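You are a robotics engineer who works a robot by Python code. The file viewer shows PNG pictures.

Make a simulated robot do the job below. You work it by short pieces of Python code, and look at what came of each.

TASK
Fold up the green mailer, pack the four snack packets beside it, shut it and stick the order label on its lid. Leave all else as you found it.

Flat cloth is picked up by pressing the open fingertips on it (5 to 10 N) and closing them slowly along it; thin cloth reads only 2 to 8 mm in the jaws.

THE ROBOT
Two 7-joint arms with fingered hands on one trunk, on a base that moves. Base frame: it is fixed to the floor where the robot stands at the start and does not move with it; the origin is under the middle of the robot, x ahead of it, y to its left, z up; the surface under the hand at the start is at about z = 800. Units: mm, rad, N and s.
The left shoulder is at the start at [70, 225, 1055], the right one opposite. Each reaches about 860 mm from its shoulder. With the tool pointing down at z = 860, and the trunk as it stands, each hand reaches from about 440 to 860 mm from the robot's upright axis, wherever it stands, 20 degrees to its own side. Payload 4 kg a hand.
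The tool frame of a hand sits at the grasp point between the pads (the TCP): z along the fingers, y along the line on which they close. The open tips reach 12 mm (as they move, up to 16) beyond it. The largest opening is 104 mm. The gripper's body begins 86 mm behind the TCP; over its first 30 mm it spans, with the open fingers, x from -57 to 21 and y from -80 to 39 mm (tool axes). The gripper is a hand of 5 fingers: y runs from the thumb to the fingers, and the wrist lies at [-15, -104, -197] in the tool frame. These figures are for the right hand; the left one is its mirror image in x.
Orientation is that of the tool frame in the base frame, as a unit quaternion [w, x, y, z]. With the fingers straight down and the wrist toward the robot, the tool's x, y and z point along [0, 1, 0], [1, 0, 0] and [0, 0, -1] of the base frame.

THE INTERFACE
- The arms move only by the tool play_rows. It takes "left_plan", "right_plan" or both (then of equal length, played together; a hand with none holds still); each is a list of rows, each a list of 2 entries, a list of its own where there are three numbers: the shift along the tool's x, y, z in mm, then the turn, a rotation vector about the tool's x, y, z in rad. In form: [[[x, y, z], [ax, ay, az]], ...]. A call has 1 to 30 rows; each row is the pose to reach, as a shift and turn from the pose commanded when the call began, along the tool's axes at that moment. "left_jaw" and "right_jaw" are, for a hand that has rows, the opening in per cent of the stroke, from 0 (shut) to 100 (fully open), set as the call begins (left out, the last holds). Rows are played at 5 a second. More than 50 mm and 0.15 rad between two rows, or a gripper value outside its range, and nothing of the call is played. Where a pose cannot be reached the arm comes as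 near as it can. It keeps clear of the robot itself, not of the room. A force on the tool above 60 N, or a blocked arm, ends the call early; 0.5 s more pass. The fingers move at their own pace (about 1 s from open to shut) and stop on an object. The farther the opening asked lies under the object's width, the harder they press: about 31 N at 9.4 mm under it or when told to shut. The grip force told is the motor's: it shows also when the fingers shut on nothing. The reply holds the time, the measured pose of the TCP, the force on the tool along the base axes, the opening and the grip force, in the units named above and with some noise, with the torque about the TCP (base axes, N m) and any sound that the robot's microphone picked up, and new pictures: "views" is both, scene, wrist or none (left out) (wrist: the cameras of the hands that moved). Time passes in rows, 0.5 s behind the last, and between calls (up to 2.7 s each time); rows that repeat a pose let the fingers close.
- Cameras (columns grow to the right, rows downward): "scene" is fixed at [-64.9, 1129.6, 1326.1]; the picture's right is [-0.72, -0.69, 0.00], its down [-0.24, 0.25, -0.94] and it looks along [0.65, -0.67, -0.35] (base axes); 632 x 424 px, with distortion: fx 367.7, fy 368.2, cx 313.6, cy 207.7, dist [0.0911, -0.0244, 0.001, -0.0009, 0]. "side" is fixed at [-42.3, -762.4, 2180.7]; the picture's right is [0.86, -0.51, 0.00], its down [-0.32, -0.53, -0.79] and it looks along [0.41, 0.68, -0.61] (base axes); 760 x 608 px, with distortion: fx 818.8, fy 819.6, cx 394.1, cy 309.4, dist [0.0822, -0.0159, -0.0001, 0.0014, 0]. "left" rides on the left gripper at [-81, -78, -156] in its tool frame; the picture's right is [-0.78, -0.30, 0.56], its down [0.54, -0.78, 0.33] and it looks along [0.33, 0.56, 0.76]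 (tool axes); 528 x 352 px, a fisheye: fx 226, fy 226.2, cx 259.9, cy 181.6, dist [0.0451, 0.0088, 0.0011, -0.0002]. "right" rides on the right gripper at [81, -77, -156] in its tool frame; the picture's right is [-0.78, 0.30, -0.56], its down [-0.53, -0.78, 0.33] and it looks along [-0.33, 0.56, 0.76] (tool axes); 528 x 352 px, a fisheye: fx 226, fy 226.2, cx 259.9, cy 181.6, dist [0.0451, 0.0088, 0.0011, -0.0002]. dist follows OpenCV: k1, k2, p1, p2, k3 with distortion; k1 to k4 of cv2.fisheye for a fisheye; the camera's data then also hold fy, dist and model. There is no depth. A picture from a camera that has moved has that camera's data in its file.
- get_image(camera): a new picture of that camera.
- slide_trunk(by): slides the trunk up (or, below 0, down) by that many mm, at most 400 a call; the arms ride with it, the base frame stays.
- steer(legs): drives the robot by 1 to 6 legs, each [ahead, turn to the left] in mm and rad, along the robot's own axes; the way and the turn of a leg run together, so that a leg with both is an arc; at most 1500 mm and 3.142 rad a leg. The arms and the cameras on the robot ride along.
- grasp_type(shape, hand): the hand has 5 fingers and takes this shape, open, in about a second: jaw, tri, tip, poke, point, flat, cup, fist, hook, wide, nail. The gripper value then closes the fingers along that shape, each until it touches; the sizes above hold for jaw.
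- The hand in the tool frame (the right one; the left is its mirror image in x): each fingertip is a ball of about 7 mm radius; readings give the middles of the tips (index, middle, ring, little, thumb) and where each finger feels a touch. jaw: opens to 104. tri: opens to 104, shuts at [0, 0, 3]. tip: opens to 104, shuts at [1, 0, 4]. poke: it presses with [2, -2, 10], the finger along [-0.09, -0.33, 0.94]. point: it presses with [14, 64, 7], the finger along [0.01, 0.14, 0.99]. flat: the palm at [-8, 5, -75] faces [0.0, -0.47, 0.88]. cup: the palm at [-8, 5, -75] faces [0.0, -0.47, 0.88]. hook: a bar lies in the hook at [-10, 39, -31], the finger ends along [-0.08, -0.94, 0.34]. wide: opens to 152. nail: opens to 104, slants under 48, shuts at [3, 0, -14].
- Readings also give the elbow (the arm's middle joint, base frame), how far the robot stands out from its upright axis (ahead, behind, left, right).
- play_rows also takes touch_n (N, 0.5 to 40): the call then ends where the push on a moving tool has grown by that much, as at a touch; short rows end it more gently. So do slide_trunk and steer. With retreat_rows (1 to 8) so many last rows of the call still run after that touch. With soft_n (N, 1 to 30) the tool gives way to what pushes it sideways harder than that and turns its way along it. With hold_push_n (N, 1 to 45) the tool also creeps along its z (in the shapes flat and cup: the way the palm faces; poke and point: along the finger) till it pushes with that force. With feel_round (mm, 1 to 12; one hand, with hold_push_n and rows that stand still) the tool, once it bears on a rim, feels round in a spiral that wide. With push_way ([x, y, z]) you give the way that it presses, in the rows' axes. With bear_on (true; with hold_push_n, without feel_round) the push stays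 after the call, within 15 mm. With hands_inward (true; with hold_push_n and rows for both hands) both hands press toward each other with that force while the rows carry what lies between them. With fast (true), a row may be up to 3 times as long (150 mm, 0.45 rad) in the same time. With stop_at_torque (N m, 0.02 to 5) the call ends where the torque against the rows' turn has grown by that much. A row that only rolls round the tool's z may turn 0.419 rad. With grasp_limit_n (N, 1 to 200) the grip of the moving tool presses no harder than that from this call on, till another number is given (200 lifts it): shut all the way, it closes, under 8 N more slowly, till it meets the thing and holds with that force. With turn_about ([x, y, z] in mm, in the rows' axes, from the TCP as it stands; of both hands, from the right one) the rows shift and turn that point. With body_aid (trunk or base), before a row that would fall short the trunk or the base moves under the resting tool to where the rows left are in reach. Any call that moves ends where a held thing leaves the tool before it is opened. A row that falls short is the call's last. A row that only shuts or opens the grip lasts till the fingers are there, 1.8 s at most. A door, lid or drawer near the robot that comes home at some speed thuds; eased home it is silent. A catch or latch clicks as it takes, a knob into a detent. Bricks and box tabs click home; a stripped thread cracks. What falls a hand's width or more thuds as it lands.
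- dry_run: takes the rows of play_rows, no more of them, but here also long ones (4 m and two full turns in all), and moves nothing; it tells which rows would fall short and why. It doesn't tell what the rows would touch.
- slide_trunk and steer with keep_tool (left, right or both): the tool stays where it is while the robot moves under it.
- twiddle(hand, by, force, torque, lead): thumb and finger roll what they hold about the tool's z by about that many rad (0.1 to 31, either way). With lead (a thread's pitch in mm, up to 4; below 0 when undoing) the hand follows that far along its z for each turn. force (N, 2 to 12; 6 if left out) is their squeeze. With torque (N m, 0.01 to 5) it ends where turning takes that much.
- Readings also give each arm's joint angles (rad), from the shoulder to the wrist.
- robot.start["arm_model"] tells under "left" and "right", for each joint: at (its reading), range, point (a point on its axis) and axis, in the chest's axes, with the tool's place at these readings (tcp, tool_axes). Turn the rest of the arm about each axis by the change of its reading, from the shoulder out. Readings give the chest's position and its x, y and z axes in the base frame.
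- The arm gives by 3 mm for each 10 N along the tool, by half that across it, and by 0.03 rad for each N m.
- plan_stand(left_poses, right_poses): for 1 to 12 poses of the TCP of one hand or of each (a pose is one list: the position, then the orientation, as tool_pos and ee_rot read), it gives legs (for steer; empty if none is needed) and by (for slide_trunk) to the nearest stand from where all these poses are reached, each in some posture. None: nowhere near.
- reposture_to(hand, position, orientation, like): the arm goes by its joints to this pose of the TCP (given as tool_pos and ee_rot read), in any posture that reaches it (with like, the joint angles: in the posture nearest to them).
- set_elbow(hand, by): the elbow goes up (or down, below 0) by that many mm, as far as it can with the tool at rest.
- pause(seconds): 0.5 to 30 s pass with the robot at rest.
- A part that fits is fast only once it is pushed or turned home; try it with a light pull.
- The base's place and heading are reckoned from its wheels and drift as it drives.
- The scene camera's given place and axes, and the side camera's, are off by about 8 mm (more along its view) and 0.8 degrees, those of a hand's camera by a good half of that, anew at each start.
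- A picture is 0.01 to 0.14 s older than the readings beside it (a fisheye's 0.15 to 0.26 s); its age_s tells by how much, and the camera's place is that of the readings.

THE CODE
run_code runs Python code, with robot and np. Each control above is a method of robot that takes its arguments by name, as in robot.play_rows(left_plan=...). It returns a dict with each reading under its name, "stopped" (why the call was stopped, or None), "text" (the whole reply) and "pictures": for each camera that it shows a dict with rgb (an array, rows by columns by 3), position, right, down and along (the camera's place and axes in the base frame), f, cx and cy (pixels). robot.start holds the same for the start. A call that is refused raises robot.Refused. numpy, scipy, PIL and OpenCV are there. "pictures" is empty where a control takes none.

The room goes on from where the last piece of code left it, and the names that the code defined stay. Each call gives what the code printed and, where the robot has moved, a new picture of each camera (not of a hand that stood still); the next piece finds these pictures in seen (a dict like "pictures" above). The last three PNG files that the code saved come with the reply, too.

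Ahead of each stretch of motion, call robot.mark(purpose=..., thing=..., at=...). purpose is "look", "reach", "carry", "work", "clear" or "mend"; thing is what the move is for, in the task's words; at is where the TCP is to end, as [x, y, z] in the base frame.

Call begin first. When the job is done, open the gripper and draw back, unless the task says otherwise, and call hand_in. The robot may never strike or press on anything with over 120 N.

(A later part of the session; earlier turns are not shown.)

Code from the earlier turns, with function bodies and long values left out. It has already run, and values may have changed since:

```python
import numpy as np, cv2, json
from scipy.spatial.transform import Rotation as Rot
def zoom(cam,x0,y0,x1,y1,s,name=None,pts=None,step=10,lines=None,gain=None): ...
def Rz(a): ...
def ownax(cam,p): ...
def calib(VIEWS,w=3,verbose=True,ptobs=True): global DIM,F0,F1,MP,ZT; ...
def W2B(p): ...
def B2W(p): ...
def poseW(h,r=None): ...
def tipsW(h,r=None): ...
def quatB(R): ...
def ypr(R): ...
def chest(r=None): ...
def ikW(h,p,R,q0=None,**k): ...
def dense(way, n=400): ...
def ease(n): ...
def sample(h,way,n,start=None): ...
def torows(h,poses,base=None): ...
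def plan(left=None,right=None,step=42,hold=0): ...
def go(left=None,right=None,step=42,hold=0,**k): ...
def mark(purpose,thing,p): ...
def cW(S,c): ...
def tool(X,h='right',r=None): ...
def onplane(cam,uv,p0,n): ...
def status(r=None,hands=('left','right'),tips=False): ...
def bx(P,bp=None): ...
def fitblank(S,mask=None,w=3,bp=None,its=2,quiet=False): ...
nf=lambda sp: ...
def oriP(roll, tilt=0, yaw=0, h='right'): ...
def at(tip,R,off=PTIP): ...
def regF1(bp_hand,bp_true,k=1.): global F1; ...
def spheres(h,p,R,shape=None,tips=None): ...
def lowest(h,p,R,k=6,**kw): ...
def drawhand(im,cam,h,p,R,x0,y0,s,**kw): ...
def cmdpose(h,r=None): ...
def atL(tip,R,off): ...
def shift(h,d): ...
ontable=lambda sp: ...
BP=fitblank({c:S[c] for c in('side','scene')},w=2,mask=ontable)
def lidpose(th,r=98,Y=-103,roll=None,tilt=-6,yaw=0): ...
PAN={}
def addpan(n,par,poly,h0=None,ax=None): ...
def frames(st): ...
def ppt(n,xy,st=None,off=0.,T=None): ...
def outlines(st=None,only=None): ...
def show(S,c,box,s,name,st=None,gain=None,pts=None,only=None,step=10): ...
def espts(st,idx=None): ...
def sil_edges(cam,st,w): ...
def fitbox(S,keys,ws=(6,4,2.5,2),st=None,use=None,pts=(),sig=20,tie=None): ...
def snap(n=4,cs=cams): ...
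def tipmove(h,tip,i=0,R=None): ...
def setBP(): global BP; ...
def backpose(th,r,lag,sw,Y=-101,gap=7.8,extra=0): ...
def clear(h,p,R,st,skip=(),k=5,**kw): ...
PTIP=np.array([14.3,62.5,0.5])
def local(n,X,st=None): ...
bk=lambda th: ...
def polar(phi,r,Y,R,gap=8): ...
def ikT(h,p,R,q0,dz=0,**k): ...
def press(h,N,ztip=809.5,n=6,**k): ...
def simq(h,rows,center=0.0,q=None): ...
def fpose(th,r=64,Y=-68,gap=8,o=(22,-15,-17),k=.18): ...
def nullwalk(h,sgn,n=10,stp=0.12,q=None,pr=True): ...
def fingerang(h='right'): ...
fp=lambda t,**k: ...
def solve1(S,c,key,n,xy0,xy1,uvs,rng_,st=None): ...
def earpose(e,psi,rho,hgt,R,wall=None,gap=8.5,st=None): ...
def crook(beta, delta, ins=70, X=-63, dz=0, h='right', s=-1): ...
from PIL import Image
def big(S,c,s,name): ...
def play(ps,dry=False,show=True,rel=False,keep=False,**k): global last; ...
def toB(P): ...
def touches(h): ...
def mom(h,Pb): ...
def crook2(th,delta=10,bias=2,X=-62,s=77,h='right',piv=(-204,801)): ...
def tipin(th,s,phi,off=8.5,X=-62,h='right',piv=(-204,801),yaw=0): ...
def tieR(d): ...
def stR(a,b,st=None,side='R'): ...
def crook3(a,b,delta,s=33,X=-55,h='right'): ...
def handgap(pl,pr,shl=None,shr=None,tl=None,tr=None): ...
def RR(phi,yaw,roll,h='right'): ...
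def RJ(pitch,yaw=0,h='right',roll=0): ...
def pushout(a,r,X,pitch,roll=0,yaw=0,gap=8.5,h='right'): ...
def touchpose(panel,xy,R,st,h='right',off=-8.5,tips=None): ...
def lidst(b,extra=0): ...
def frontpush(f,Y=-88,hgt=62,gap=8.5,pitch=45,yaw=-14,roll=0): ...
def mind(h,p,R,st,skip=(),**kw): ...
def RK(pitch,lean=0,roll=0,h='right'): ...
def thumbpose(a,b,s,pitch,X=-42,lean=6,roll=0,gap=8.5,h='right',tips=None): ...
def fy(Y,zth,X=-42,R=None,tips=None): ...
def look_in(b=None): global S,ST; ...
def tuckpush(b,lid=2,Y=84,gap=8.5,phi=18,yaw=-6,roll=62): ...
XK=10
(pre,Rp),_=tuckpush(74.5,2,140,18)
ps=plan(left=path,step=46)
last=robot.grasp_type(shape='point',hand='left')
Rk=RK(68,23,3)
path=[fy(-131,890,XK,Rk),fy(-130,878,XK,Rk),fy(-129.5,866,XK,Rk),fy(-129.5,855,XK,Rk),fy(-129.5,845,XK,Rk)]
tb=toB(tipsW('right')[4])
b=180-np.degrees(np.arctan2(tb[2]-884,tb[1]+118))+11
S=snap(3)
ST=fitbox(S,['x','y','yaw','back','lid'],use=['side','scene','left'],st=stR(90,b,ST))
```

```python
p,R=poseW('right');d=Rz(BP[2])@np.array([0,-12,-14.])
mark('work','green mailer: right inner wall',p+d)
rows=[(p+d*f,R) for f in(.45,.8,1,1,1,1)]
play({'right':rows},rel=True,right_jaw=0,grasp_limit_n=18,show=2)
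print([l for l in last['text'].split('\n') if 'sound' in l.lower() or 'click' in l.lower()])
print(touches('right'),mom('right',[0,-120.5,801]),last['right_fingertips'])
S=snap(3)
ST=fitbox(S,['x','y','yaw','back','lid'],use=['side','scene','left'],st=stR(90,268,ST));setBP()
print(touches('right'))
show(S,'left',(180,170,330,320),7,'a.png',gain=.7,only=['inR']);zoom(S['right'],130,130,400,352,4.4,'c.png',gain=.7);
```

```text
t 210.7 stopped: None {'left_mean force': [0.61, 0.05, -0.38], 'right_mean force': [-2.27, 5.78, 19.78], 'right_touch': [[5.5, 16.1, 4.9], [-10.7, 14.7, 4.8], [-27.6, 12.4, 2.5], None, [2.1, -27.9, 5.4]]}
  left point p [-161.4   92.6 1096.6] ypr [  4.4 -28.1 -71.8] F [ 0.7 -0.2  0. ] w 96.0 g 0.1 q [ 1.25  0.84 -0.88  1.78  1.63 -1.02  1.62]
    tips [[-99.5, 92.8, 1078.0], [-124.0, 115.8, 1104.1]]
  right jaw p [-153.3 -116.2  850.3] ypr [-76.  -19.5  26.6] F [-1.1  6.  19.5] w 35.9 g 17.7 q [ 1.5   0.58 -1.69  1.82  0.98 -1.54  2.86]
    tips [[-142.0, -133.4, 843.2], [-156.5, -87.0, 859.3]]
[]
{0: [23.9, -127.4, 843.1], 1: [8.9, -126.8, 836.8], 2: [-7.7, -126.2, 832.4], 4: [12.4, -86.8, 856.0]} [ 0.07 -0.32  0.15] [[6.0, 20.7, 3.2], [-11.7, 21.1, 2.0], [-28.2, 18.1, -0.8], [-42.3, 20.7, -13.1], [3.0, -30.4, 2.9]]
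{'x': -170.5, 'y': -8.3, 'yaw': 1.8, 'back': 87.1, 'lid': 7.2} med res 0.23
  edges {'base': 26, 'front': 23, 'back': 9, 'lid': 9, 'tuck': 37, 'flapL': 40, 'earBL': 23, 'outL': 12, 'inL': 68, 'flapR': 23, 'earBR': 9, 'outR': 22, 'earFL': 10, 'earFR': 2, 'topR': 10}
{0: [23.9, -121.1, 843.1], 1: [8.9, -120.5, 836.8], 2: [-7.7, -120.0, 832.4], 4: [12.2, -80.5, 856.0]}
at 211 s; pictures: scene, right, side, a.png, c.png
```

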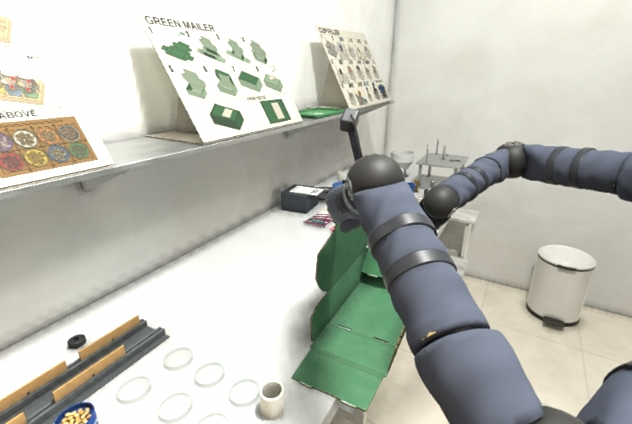

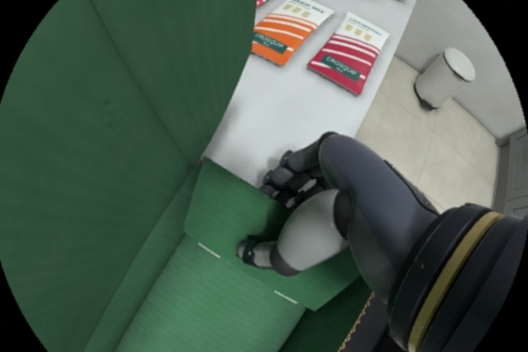

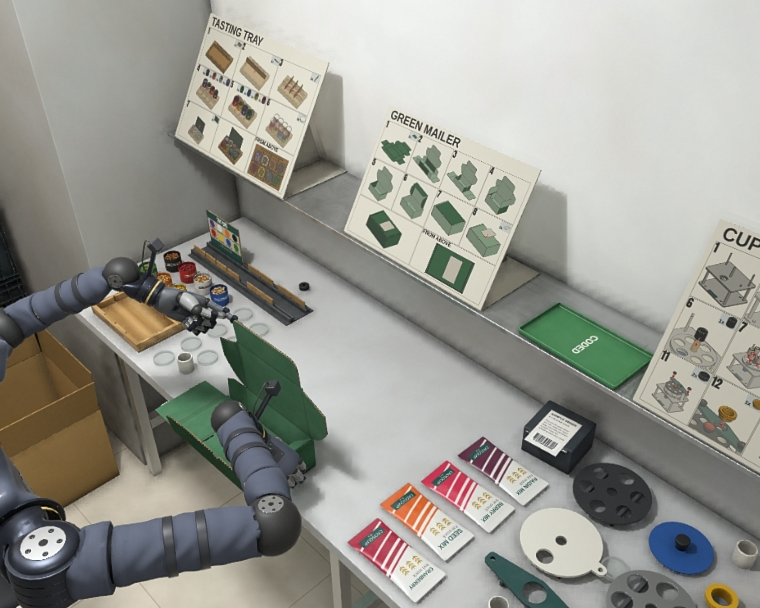

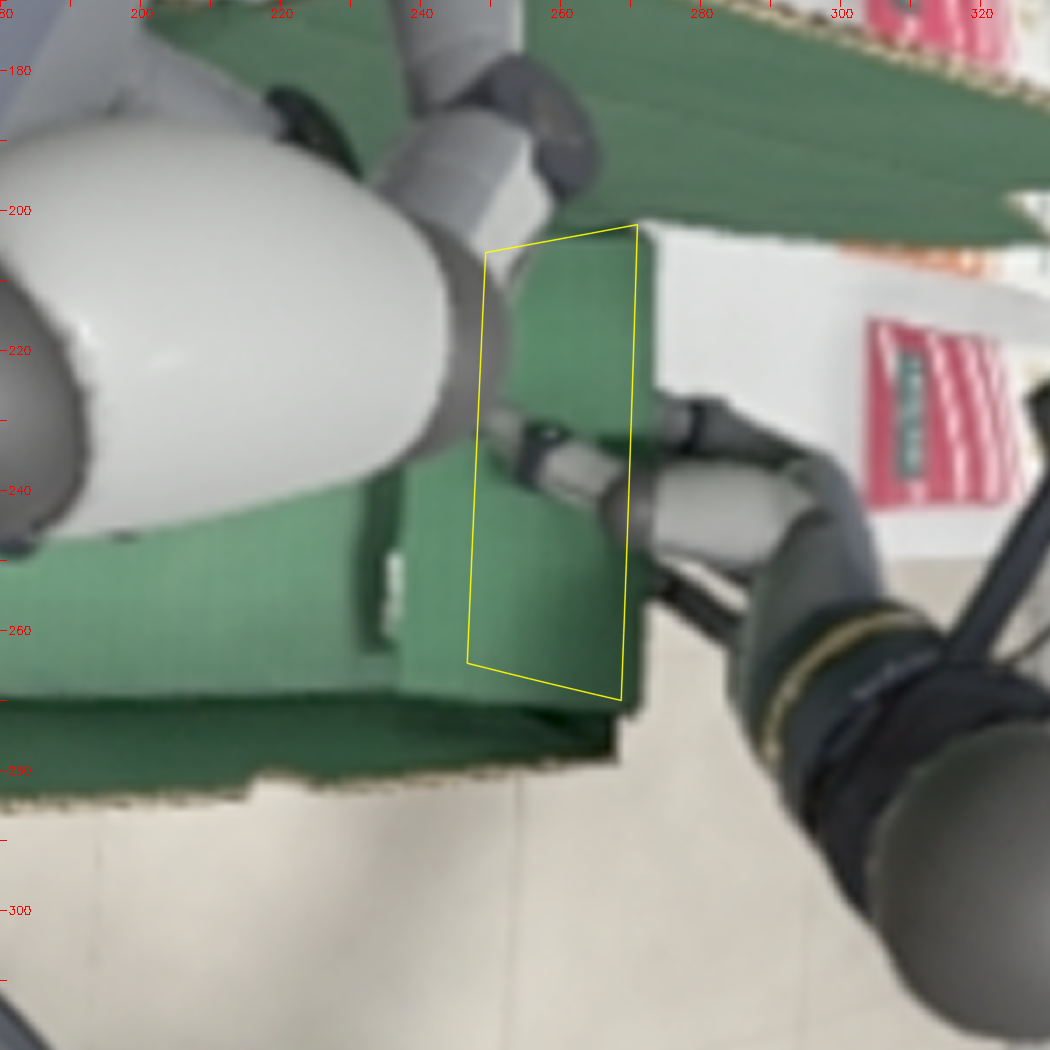

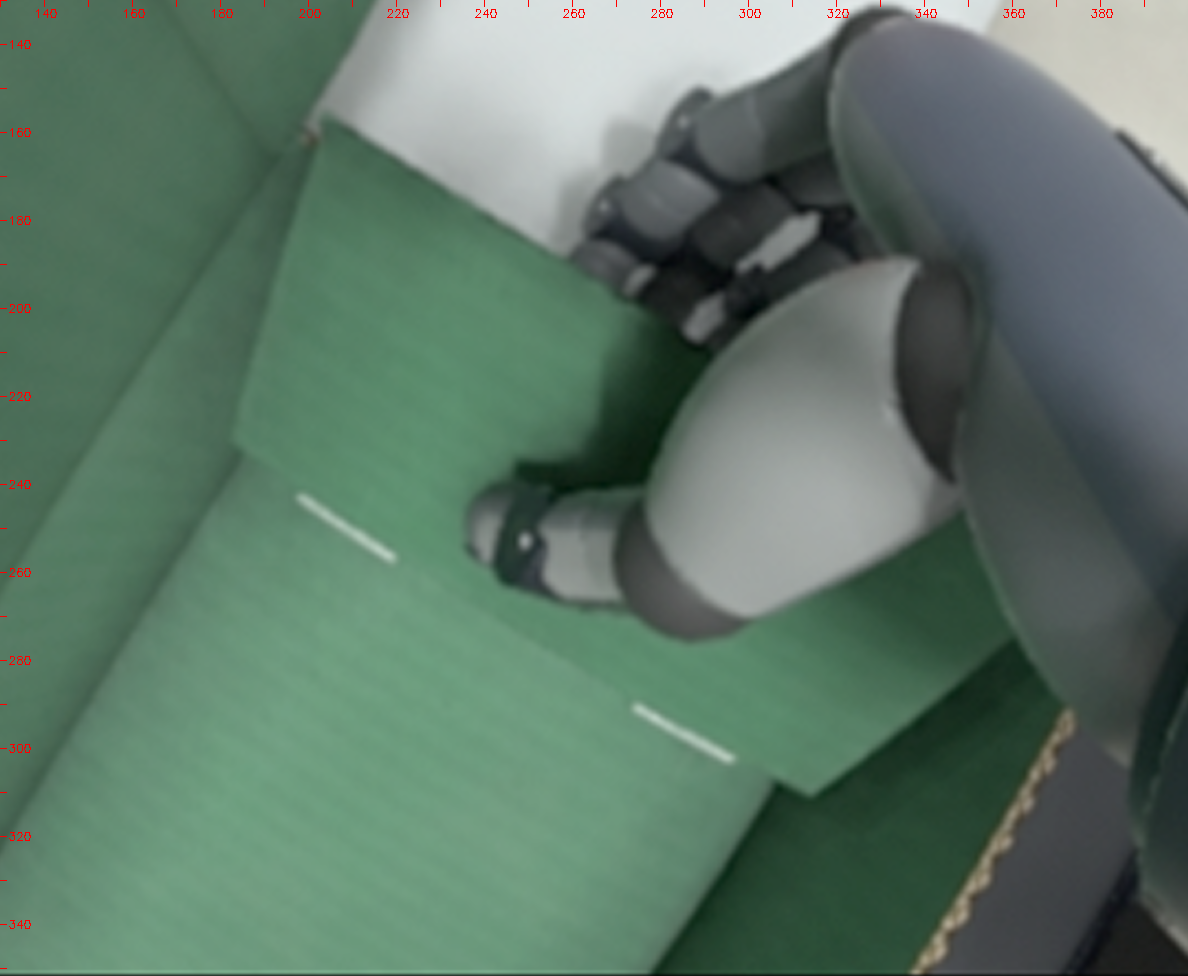

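```python
print(PAN['front']['poly'].round(1).tolist())
ST=stR(90,220,ST);ST['topR']=5;ST['inR']=125
st=fitbox(S,['front','inR'],use=['side','left','right'],st={**ST,'front':80},ws=(6,4,2.5,2))
ims=[]
for stx in(st,{**st,'topR':st['inR'],'inR':5}):
    ims.append(show(S,'left',(215,190,295,300),6,None,st=stx,gain=.6,only=['inR','front','outR','topR','earFR']))
ims.append(zoom(S['left'],215,190,295,300,6,gain=.6))
Image.fromarray(np.hstack(ims)).save('a.png')
show(S,'side',(140,380,330,520),6,'b.png',st=st,gain=.8,only=['front','earFL']);show(S,'right',(170,130,420,352),4.6,'c.png',st=st,gain=.6,only=['inR','front','outR','topR','earFR','earBR']);
```

```text
[[-77.5, -118.5], [-77.5, 118.5], [-155.7, 118.5], [-155.7, 11.0], [-148.0, 7.7], [-145.0, 0.0], [-148.0, -7.7], [-155.7, -11.0], [-155.7, -118.5]]
{'front': 77.4, 'inR': 123.2} med res 0.30
  edges {'base': 23, 'front': 45, 'back': 8, 'lid': 6, 'tuck': 36, 'flapL': 18, 'earBL': 9, 'outL': 1, 'inL': 33, 'flapR': 23, 'earBR': 9, 'outR': 11, 'earFR': 2, 'topR': 15, 'inR': 16}
at 211 s; pictures: a.png, b.png, c.png
```

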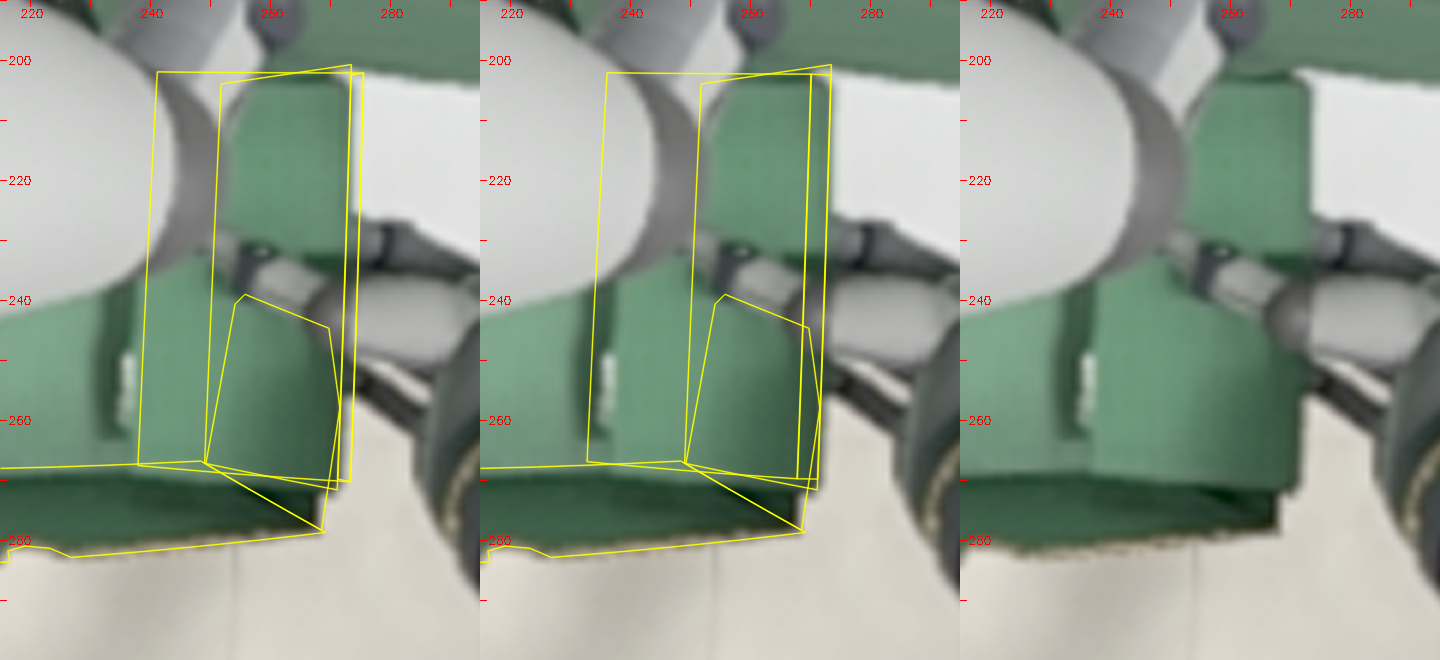

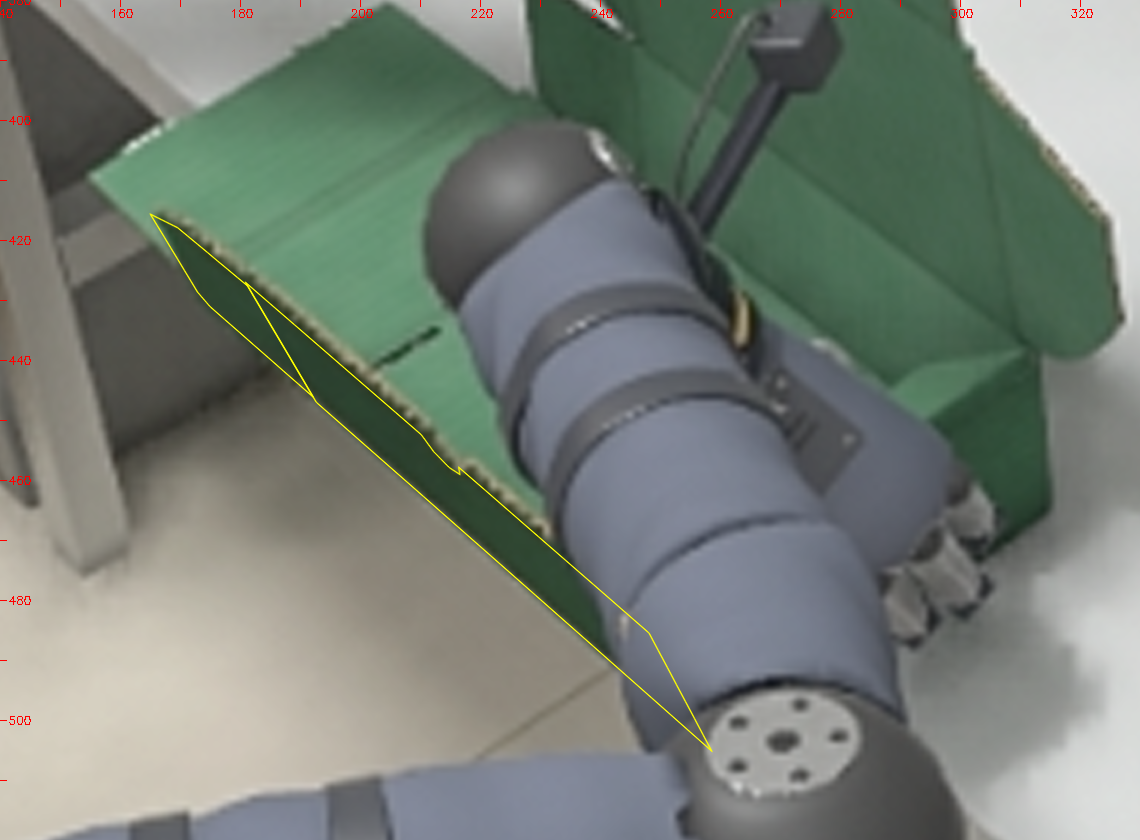

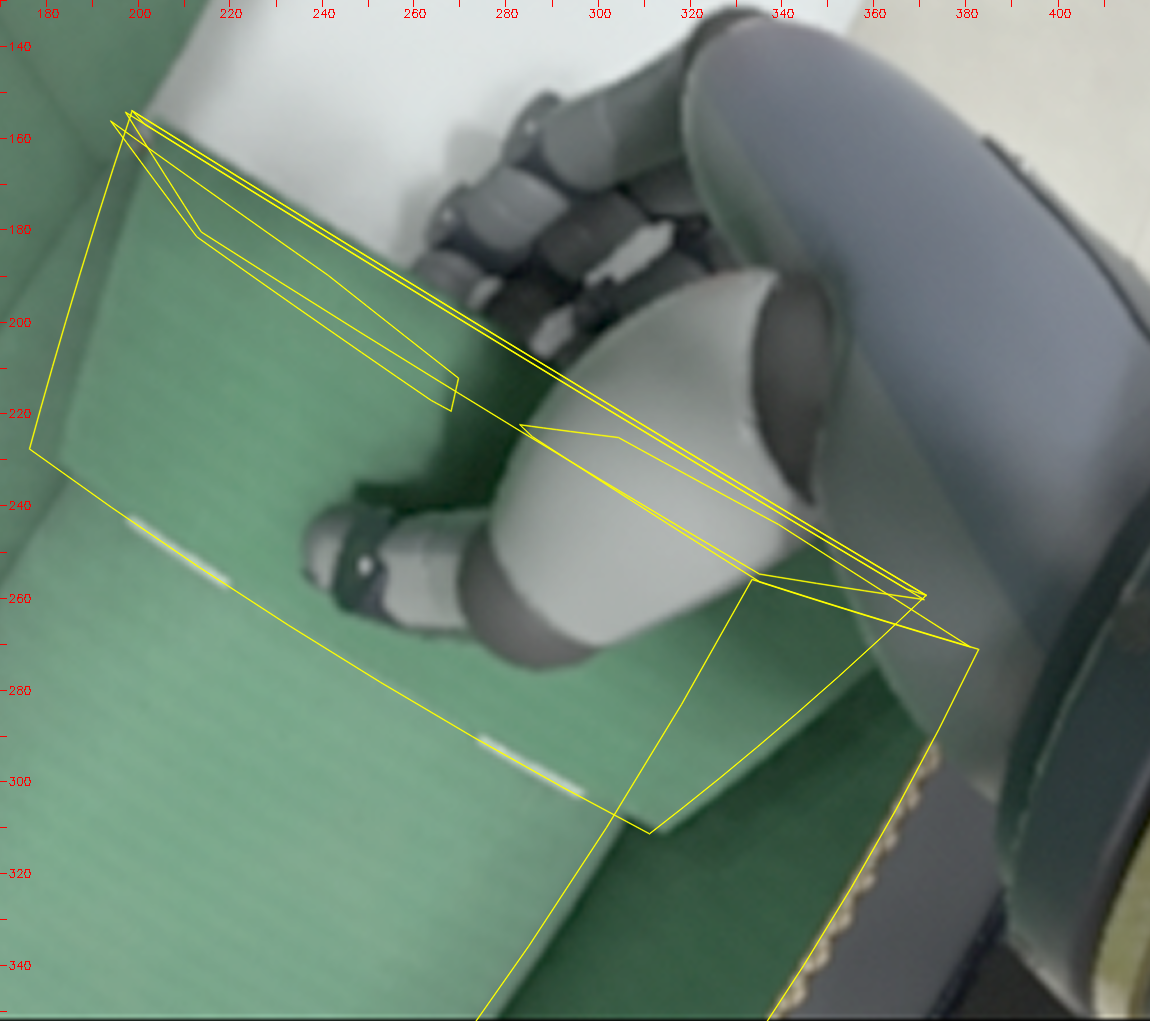

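```python
ST=dict(st);ST['earBR']=91
def frontL(f,Y=-45,hgt=66,gap=8.5,phi=30,yaw=-4,roll=14):
    return atL(ppt('front',(-(77.5+hgt),Y),{**ST,'front':f},off=-gap),RR(phi,yaw,roll,'left'),PTIP)
FL0=frontL(77.4,gap=20)
ease_=[tuckpush(84,6,86,9.5)[0],tuckpush(80,5.5,86,9.5)[0],tuckpush(77,5,88,12)[0],tuckpush(77,5,126,14)[0]]
m1=atL(bx([70,150,1072]),RR(20,-6,54,'left'),PTIP);m2=atL(bx([-60,70,985]),RR(26,-5,30,'left'),PTIP);m3=atL(bx([-112,-10,900]),RR(30,-4,16,'left'),PTIP)
psA=plan(left=ease_,step=16)
rowsB=sample('left',[m1,m2,m3,FL0],11,start=ease_[-1])
rows=psA['left']+rowsB
prev=poseW('left')
for (p,R),(q,e,_) in zip(rows,simq('left',rows)):
    print(toB(p+R@(PTIP*[-1,1,1])).round(0),round(np.linalg.norm(p-prev[0])),round(Rot.from_matrix(prev[1].T@R).magnitude(),2),q.round(2),round(e,1),clear('left',p,R,{**ST,'back':79,'lid':5},k=2),handgap((p,R),poseW('right')));prev=(p,R)
p,R=frontL(90);print(clear('left',p,R,{**ST,'front':90},k=5),handgap((p,R),poseW('right')))
```

```text
[  80.   93. 1080.] 8 0.0 [ 1.26  0.82 -0.89  1.75  1.62 -1.02  1.61] 0.0 tip0/tuck 25 f0/tuck 27 tip0/cam 171
[  91.   87. 1081.] 13 0.0 [ 1.28  0.78 -0.9   1.69  1.62 -1.03  1.6 ] 0.0 tip0/tuck 13 f0/tuck 15 tip0/cam 169
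[ 107.   87. 1080.] 16 0.0 [ 1.29  0.74 -0.91  1.62  1.63 -1.04  1.55] 0.0 tip0/tuck -3 f0/tuck -0 tip0/cam 176
[ 123.   87. 1078.] 16 0.0 [ 1.29  0.71 -0.91  1.55  1.63 -1.04  1.51] 0.0 f0/tuck -2 tip0/tuck -2 tip0/cam 183
[ 135.   93. 1076.] 13 0.0 [ 1.3   0.69 -0.91  1.5   1.65 -1.05  1.46] 0.0 thtip/tuck 10 f0/tuck 11 tip0/cam 194
[ 135.  109. 1076.] 16 0.0 [ 1.29  0.72 -0.89  1.49  1.68 -1.06  1.42] 0.0 tip0/tuck 16 f0/tuck 20 tip0/cam 208
[ 136.  120. 1076.] 12 0.0 [ 1.28  0.74 -0.88  1.48  1.7  -1.07  1.39] 0.0 tip0/tuck 20 f0/tuck 30 tip0/cam 218
[ 136.  127. 1076.] 6 0.0 [ 1.28  0.75 -0.87  1.47  1.71 -1.08  1.38] 0.0 tip0/tuck 24 f0/tuck 35 tip0/cam 224
[ 116.  137. 1076.] 22 0.04 [ 1.28  0.8  -0.87  1.55  1.72 -1.1   1.45] 0.0 tip0/tuck 23 f0/tuck 40 tip0/cam 224
[  79.  149. 1073.] 36 0.08 [ 1.27  0.89 -0.86  1.68  1.74 -1.14  1.58] 0.0 tip0/tuck 46 tip0/lid 57 tip0/cam 223
[  35.  144. 1061.] 42 0.12 [ 1.27  0.96 -0.88  1.83  1.74 -1.17  1.78] 0.0 tip0/tuck 76 tip0/flapL 78 tip0/cam 210
[  -1.  124. 1039.] 43 0.11 [ 1.28  0.97 -0.92  1.96  1.7  -1.19  1.99] 0.0 tip0/flapL 102 tip0/lid 102 tip0/wrist 178
[ -31.   99. 1014.] 43 0.1 [ 1.28  0.94 -0.96  2.06  1.64 -1.2   2.19] 0.0 tip0/lid 129 tip0/flapL 130 tip0/wrist 147
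[-58.  72. 987.] 43 0.1 [ 1.28  0.88 -1.02  2.12  1.58 -1.22  2.38] 0.0 tip0/front 107 f0/front 114 tip0/wrist 121
[-82.  45. 959.] 43 0.1 [ 1.28  0.8  -1.08  2.16  1.51 -1.24  2.56] 0.0 tip0/front 74 f0/front 82 th/wrist 102
[-102.   18.  929.] 43 0.09 [ 1.26  0.71 -1.14  2.18  1.44 -1.25  2.72] 0.0 tip0/front 44 f0/front 53 th/wrist 84
[-112.  -11.  898.] 43 0.06 [ 1.23  0.62 -1.21  2.15  1.36 -1.25  2.82] 0.0 tip0/front 19 f0/front 28 th/wrist 74
[-113.  -33.  874.] 32 0.03 [ 1.2   0.55 -1.25  2.1   1.29 -1.22  2.86] 0.0 tip0/front 11 f0/front 12 th/wrist 69
[-111.  -45.  862.] 17 0.01 [ 1.18  0.52 -1.27  2.07  1.25 -1.21  2.87] 0.0 f0/front 11 tip0/front 11 th/wrist 66
tip0/front 1 f0/front 1 thtip/front 22 tip0/inR 25 f1/front 38 th/wrist 53
at 211 s; pictures: none, as the robot has not moved
```

```python
p,R=poseW('right');d=Rz(BP[2])@np.array([0,8,4.5])
mark('work','green mailer: right inner wall',p+d)
play({'right':[(p+d*.6,R),(p+d,R),(p+d,R),(p+d,R)]},rel=True,grasp_limit_n=10,right_jaw=0)
print(touches('right'),mom('right',[0,-120.5,801]))
def frontL(f,Y=-45,hgt=66,gap=8.5,phi=30,yaw=-3,roll=22):
    return atL(ppt('front',(-(77.5+hgt),Y),{**ST,'front':f},off=-gap),RR(phi,yaw,roll,'left'),PTIP)
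FL0=frontL(77.4,gap=20)
m3=atL(bx([-112,-10,900]),RR(30,-4,23,'left'),PTIP);m2=atL(bx([-60,70,985]),RR(26,-5,33,'left'),PTIP)
rows=plan(left=ease_,step=18)['left']+sample('left',[m1,m2,m3,FL0],11,start=ease_[-1])
mark('reach','green mailer: front wall',FL0[0])
play({'left':rows},show=2)
S=snap(3)
ST=fitbox(S,['x','y','yaw','back','lid','front'],use=['side','scene','left'],st=ST);setBP()
print(touches('right'),toB(tipsW('left')[0]).round(1))
show(S,'left',(100,60,450,352),3.2,'a.png',gain=.7);show(S,'side',(140,260,420,570),3.6,'b.png');
```

```text
t 212.0 stopped: None {'left_mean force': [0.11, -0.15, -0.05], 'right_mean force': [1.07, -2.47, 14.38], 'right_touch': [[6.3, 18.5, 6.2], [-11.2, 17.2, 4.6], [-26.6, 14.9, 2.1], None, [0.8, -26.5, 4.3]]}
  right jaw p [-153.8 -114.3  850.3] ypr [-76.7 -18.9  26.2] F [ 0.1 -4.1 16.2] w 36.3 g 10.1 q [ 1.5   0.56 -1.69  1.81  0.98 -1.56  2.87]
    tips [[-142.1, -133.6, 841.8], [-156.4, -85.5, 858.8]]
{0: [25.0, -121.1, 841.7], 1: [8.2, -121.2, 836.2], 2: [-7.1, -120.6, 832.6], 4: [10.7, -80.3, 855.5]} [ 0.4  -0.19 -0.  ]
t 216.7 stopped: None {'right_touch': [[5.3, 18.4, 4.6], [-11.5, 17.4, 5.1], [-27.3, 14.5, 2.0], None, [1.6, -26.5, 4.3]]}
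  left point p [-315.3  -71.6  912.4] ypr [ 41.2 -61.5 -41.7] F [-0.1 -0.2 -0.1] w 96.0 g 0.0 q [ 1.15  0.54 -1.27  2.12  1.18 -1.21  2.78]
    tips [[-280.0, -54.3, 861.1], [-286.4, -39.6, 900.5]]
  right jaw p [-153.8 -114.1  850.1] ypr [-76.5 -19.1  26.1] F [-0.2 -3.9 13.3] w 36.7 g 10.5 q [ 1.5   0.57 -1.69  1.81  0.98 -1.56  2.87]
    tips [[-142.8, -132.9, 842.8], [-156.4, -85.4, 858.7]]
{'x': -171.0, 'y': -8.2, 'yaw': 1.6, 'back': 81.3, 'lid': 4.6, 'front': 76.4} med res 0.29
  edges {'base': 9, 'front': 7, 'back': 10, 'lid': 5, 'tuck': 70, 'flapL': 42, 'earBL': 24, 'inL': 57, 'flapR': 57, 'earBR': 10, 'outR': 9, 'earFL': 21, 'outL': 11, 'earFR': 3, 'topR': 14, 'inR': 17}
{0: [24.3, -121.4, 842.4], 1: [9.0, -121.0, 835.3], 2: [-7.0, -120.2, 832.3], 4: [12.1, -80.1, 855.8]} [-110.3  -43.   861.1]
at 217 s; pictures: scene, left, side, a.png, b.png
```

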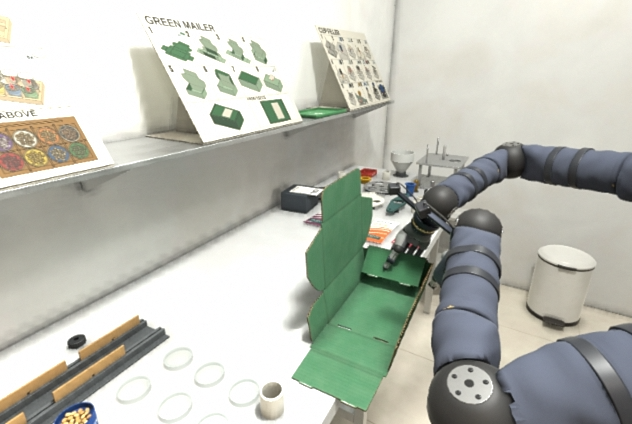

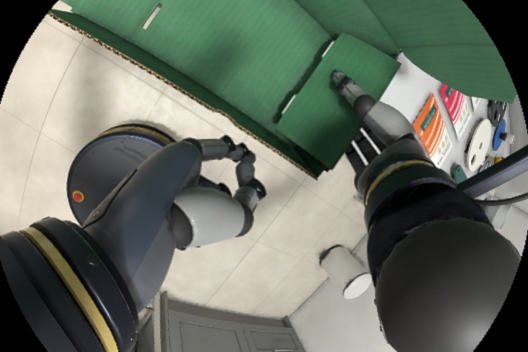

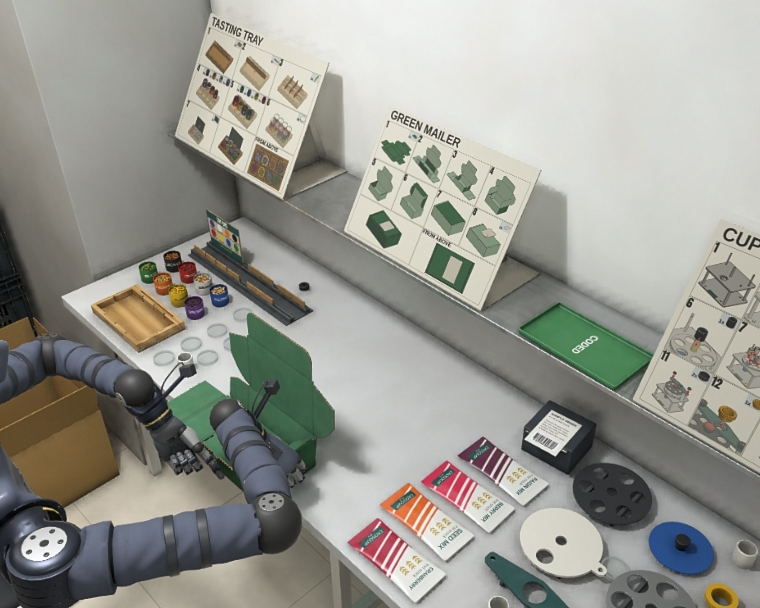

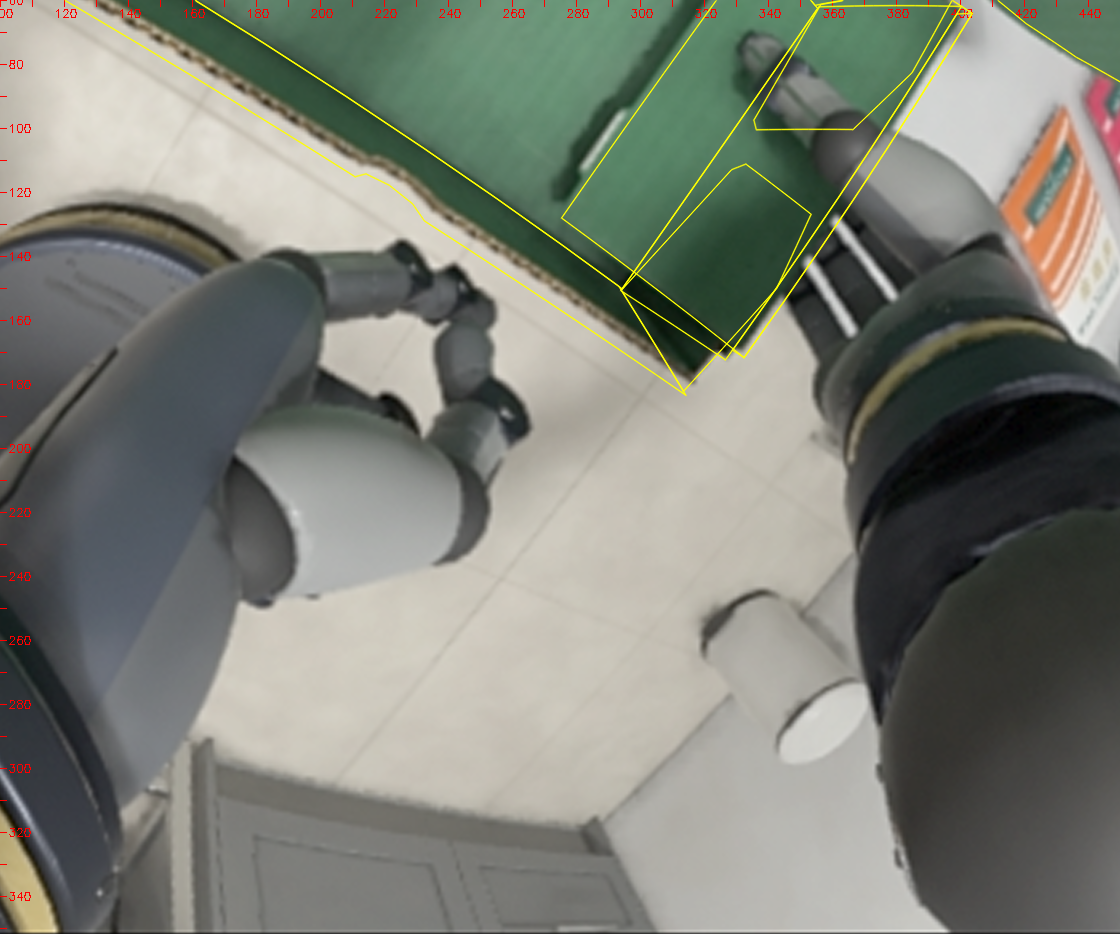

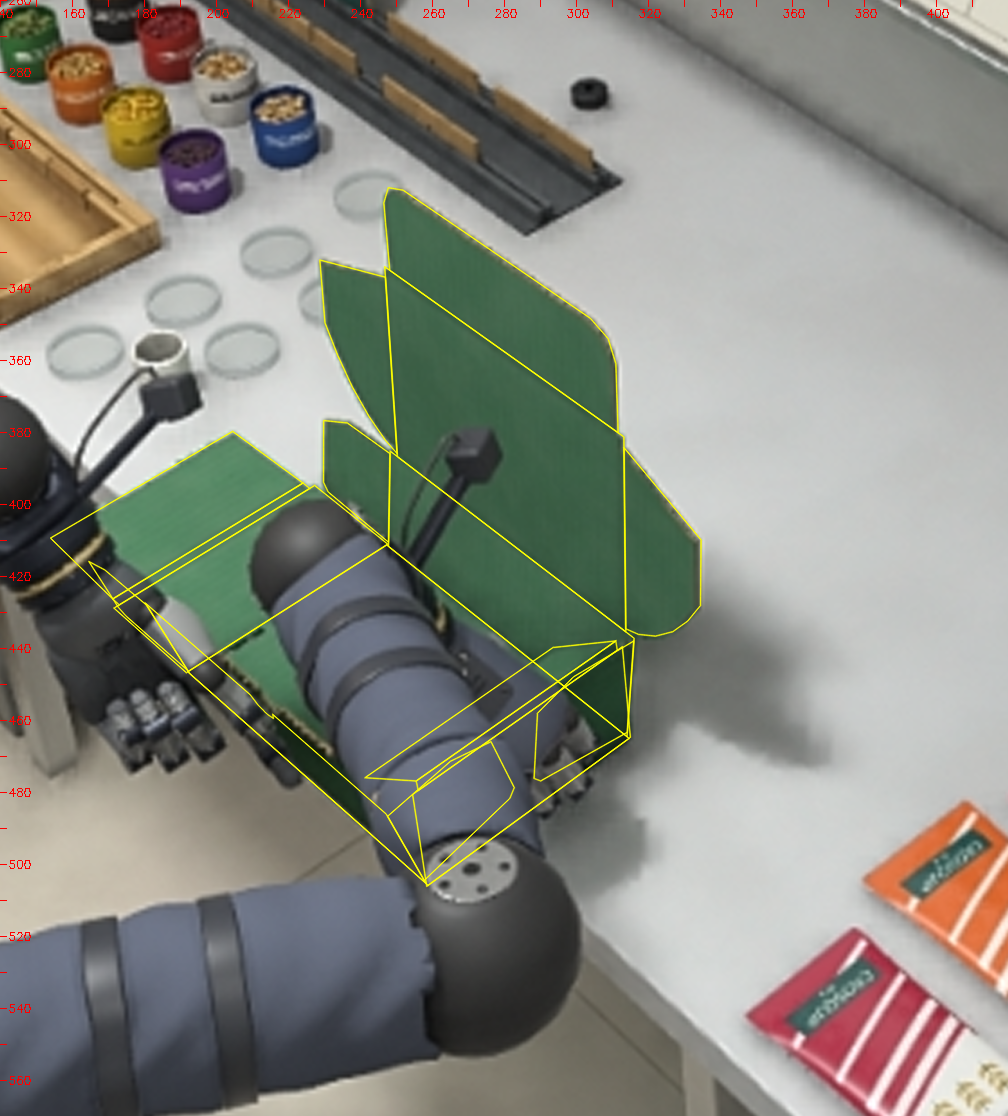

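```python
path=[frontL(78,gap=9),frontL(84,gap=7.5),frontL(90,gap=6.5)]
mark('work','green mailer: front wall',path[-1][0])
go(left=path,step=6,touch_n=9,show=2)
print([l for l in last['text'].split('\n') if 'sound' in l.lower() or 'click' in l.lower()])
print(touches('left'),touches('right'))
S=snap(3)
ST=fitbox(S,['x','y','yaw','back','lid'],use=['side','scene'],st=ST);setBP()
zoom(S['left'],200,0,440,220,5,'a.png',gain=.7);zoom(S['scene'],330,200,460,320,8,'b.png',gain=.7);zoom(S['right'],130,130,400,352,4.4,'c.png',gain=.7);
```

```text
t 218.5 stopped: None {'left_touch': [[-16.8, 60.2, -23.6], None, None, None, None], 'right_touch': [[5.9, 18.4, 5.3], [-10.7, 16.9, 3.9], [-27.5, 12.6, 2.2], None, [3.6, -25.3, 6.0]]}
  left point p [-292.2  -69.2  917.4] ypr [ 41.9 -62.2 -40.6] F [-7.8  3.7 -1.2] w 96.0 g 0.0 q [ 1.17  0.53 -1.25  2.04  1.24 -1.2   2.7 ]
    tips [[-260.2, -51.6, 865.5], [-263.4, -37.4, 905.0]]
  right jaw p [-153.5 -114.   851.4] ypr [-76.9 -18.9  26.4] F [ 4.9 -1.5 11.2] w 36.9 g 9.5 q [ 1.5   0.56 -1.69  1.81  0.98 -1.56  2.87]
    tips [[-142.7, -132.9, 844.2], [-153.3, -85.8, 861.2]]
[]
{0: [-83.8, -20.9, 877.6]} {0: [25.3, -121.1, 843.4], 1: [9.4, -120.8, 838.1], 2: [-7.3, -118.1, 833.9], 4: [15.2, -80.4, 856.0]}
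{'x': -159.9, 'y': -6.8, 'yaw': -2.7, 'back': 82.4, 'lid': 2.6} med res 0.23
  edges {'base': 36, 'front': 32, 'back': 9, 'lid': 5, 'tuck': 67, 'flapL': 42, 'earBL': 24, 'inL': 50, 'flapR': 45, 'earBR': 10, 'outR': 10, 'earFL': 10, 'outL': 11, 'earFR': 1, 'topR': 8, 'inR': 9}
at 218 s; pictures: scene, left, side, a.png, b.png, c.png
```

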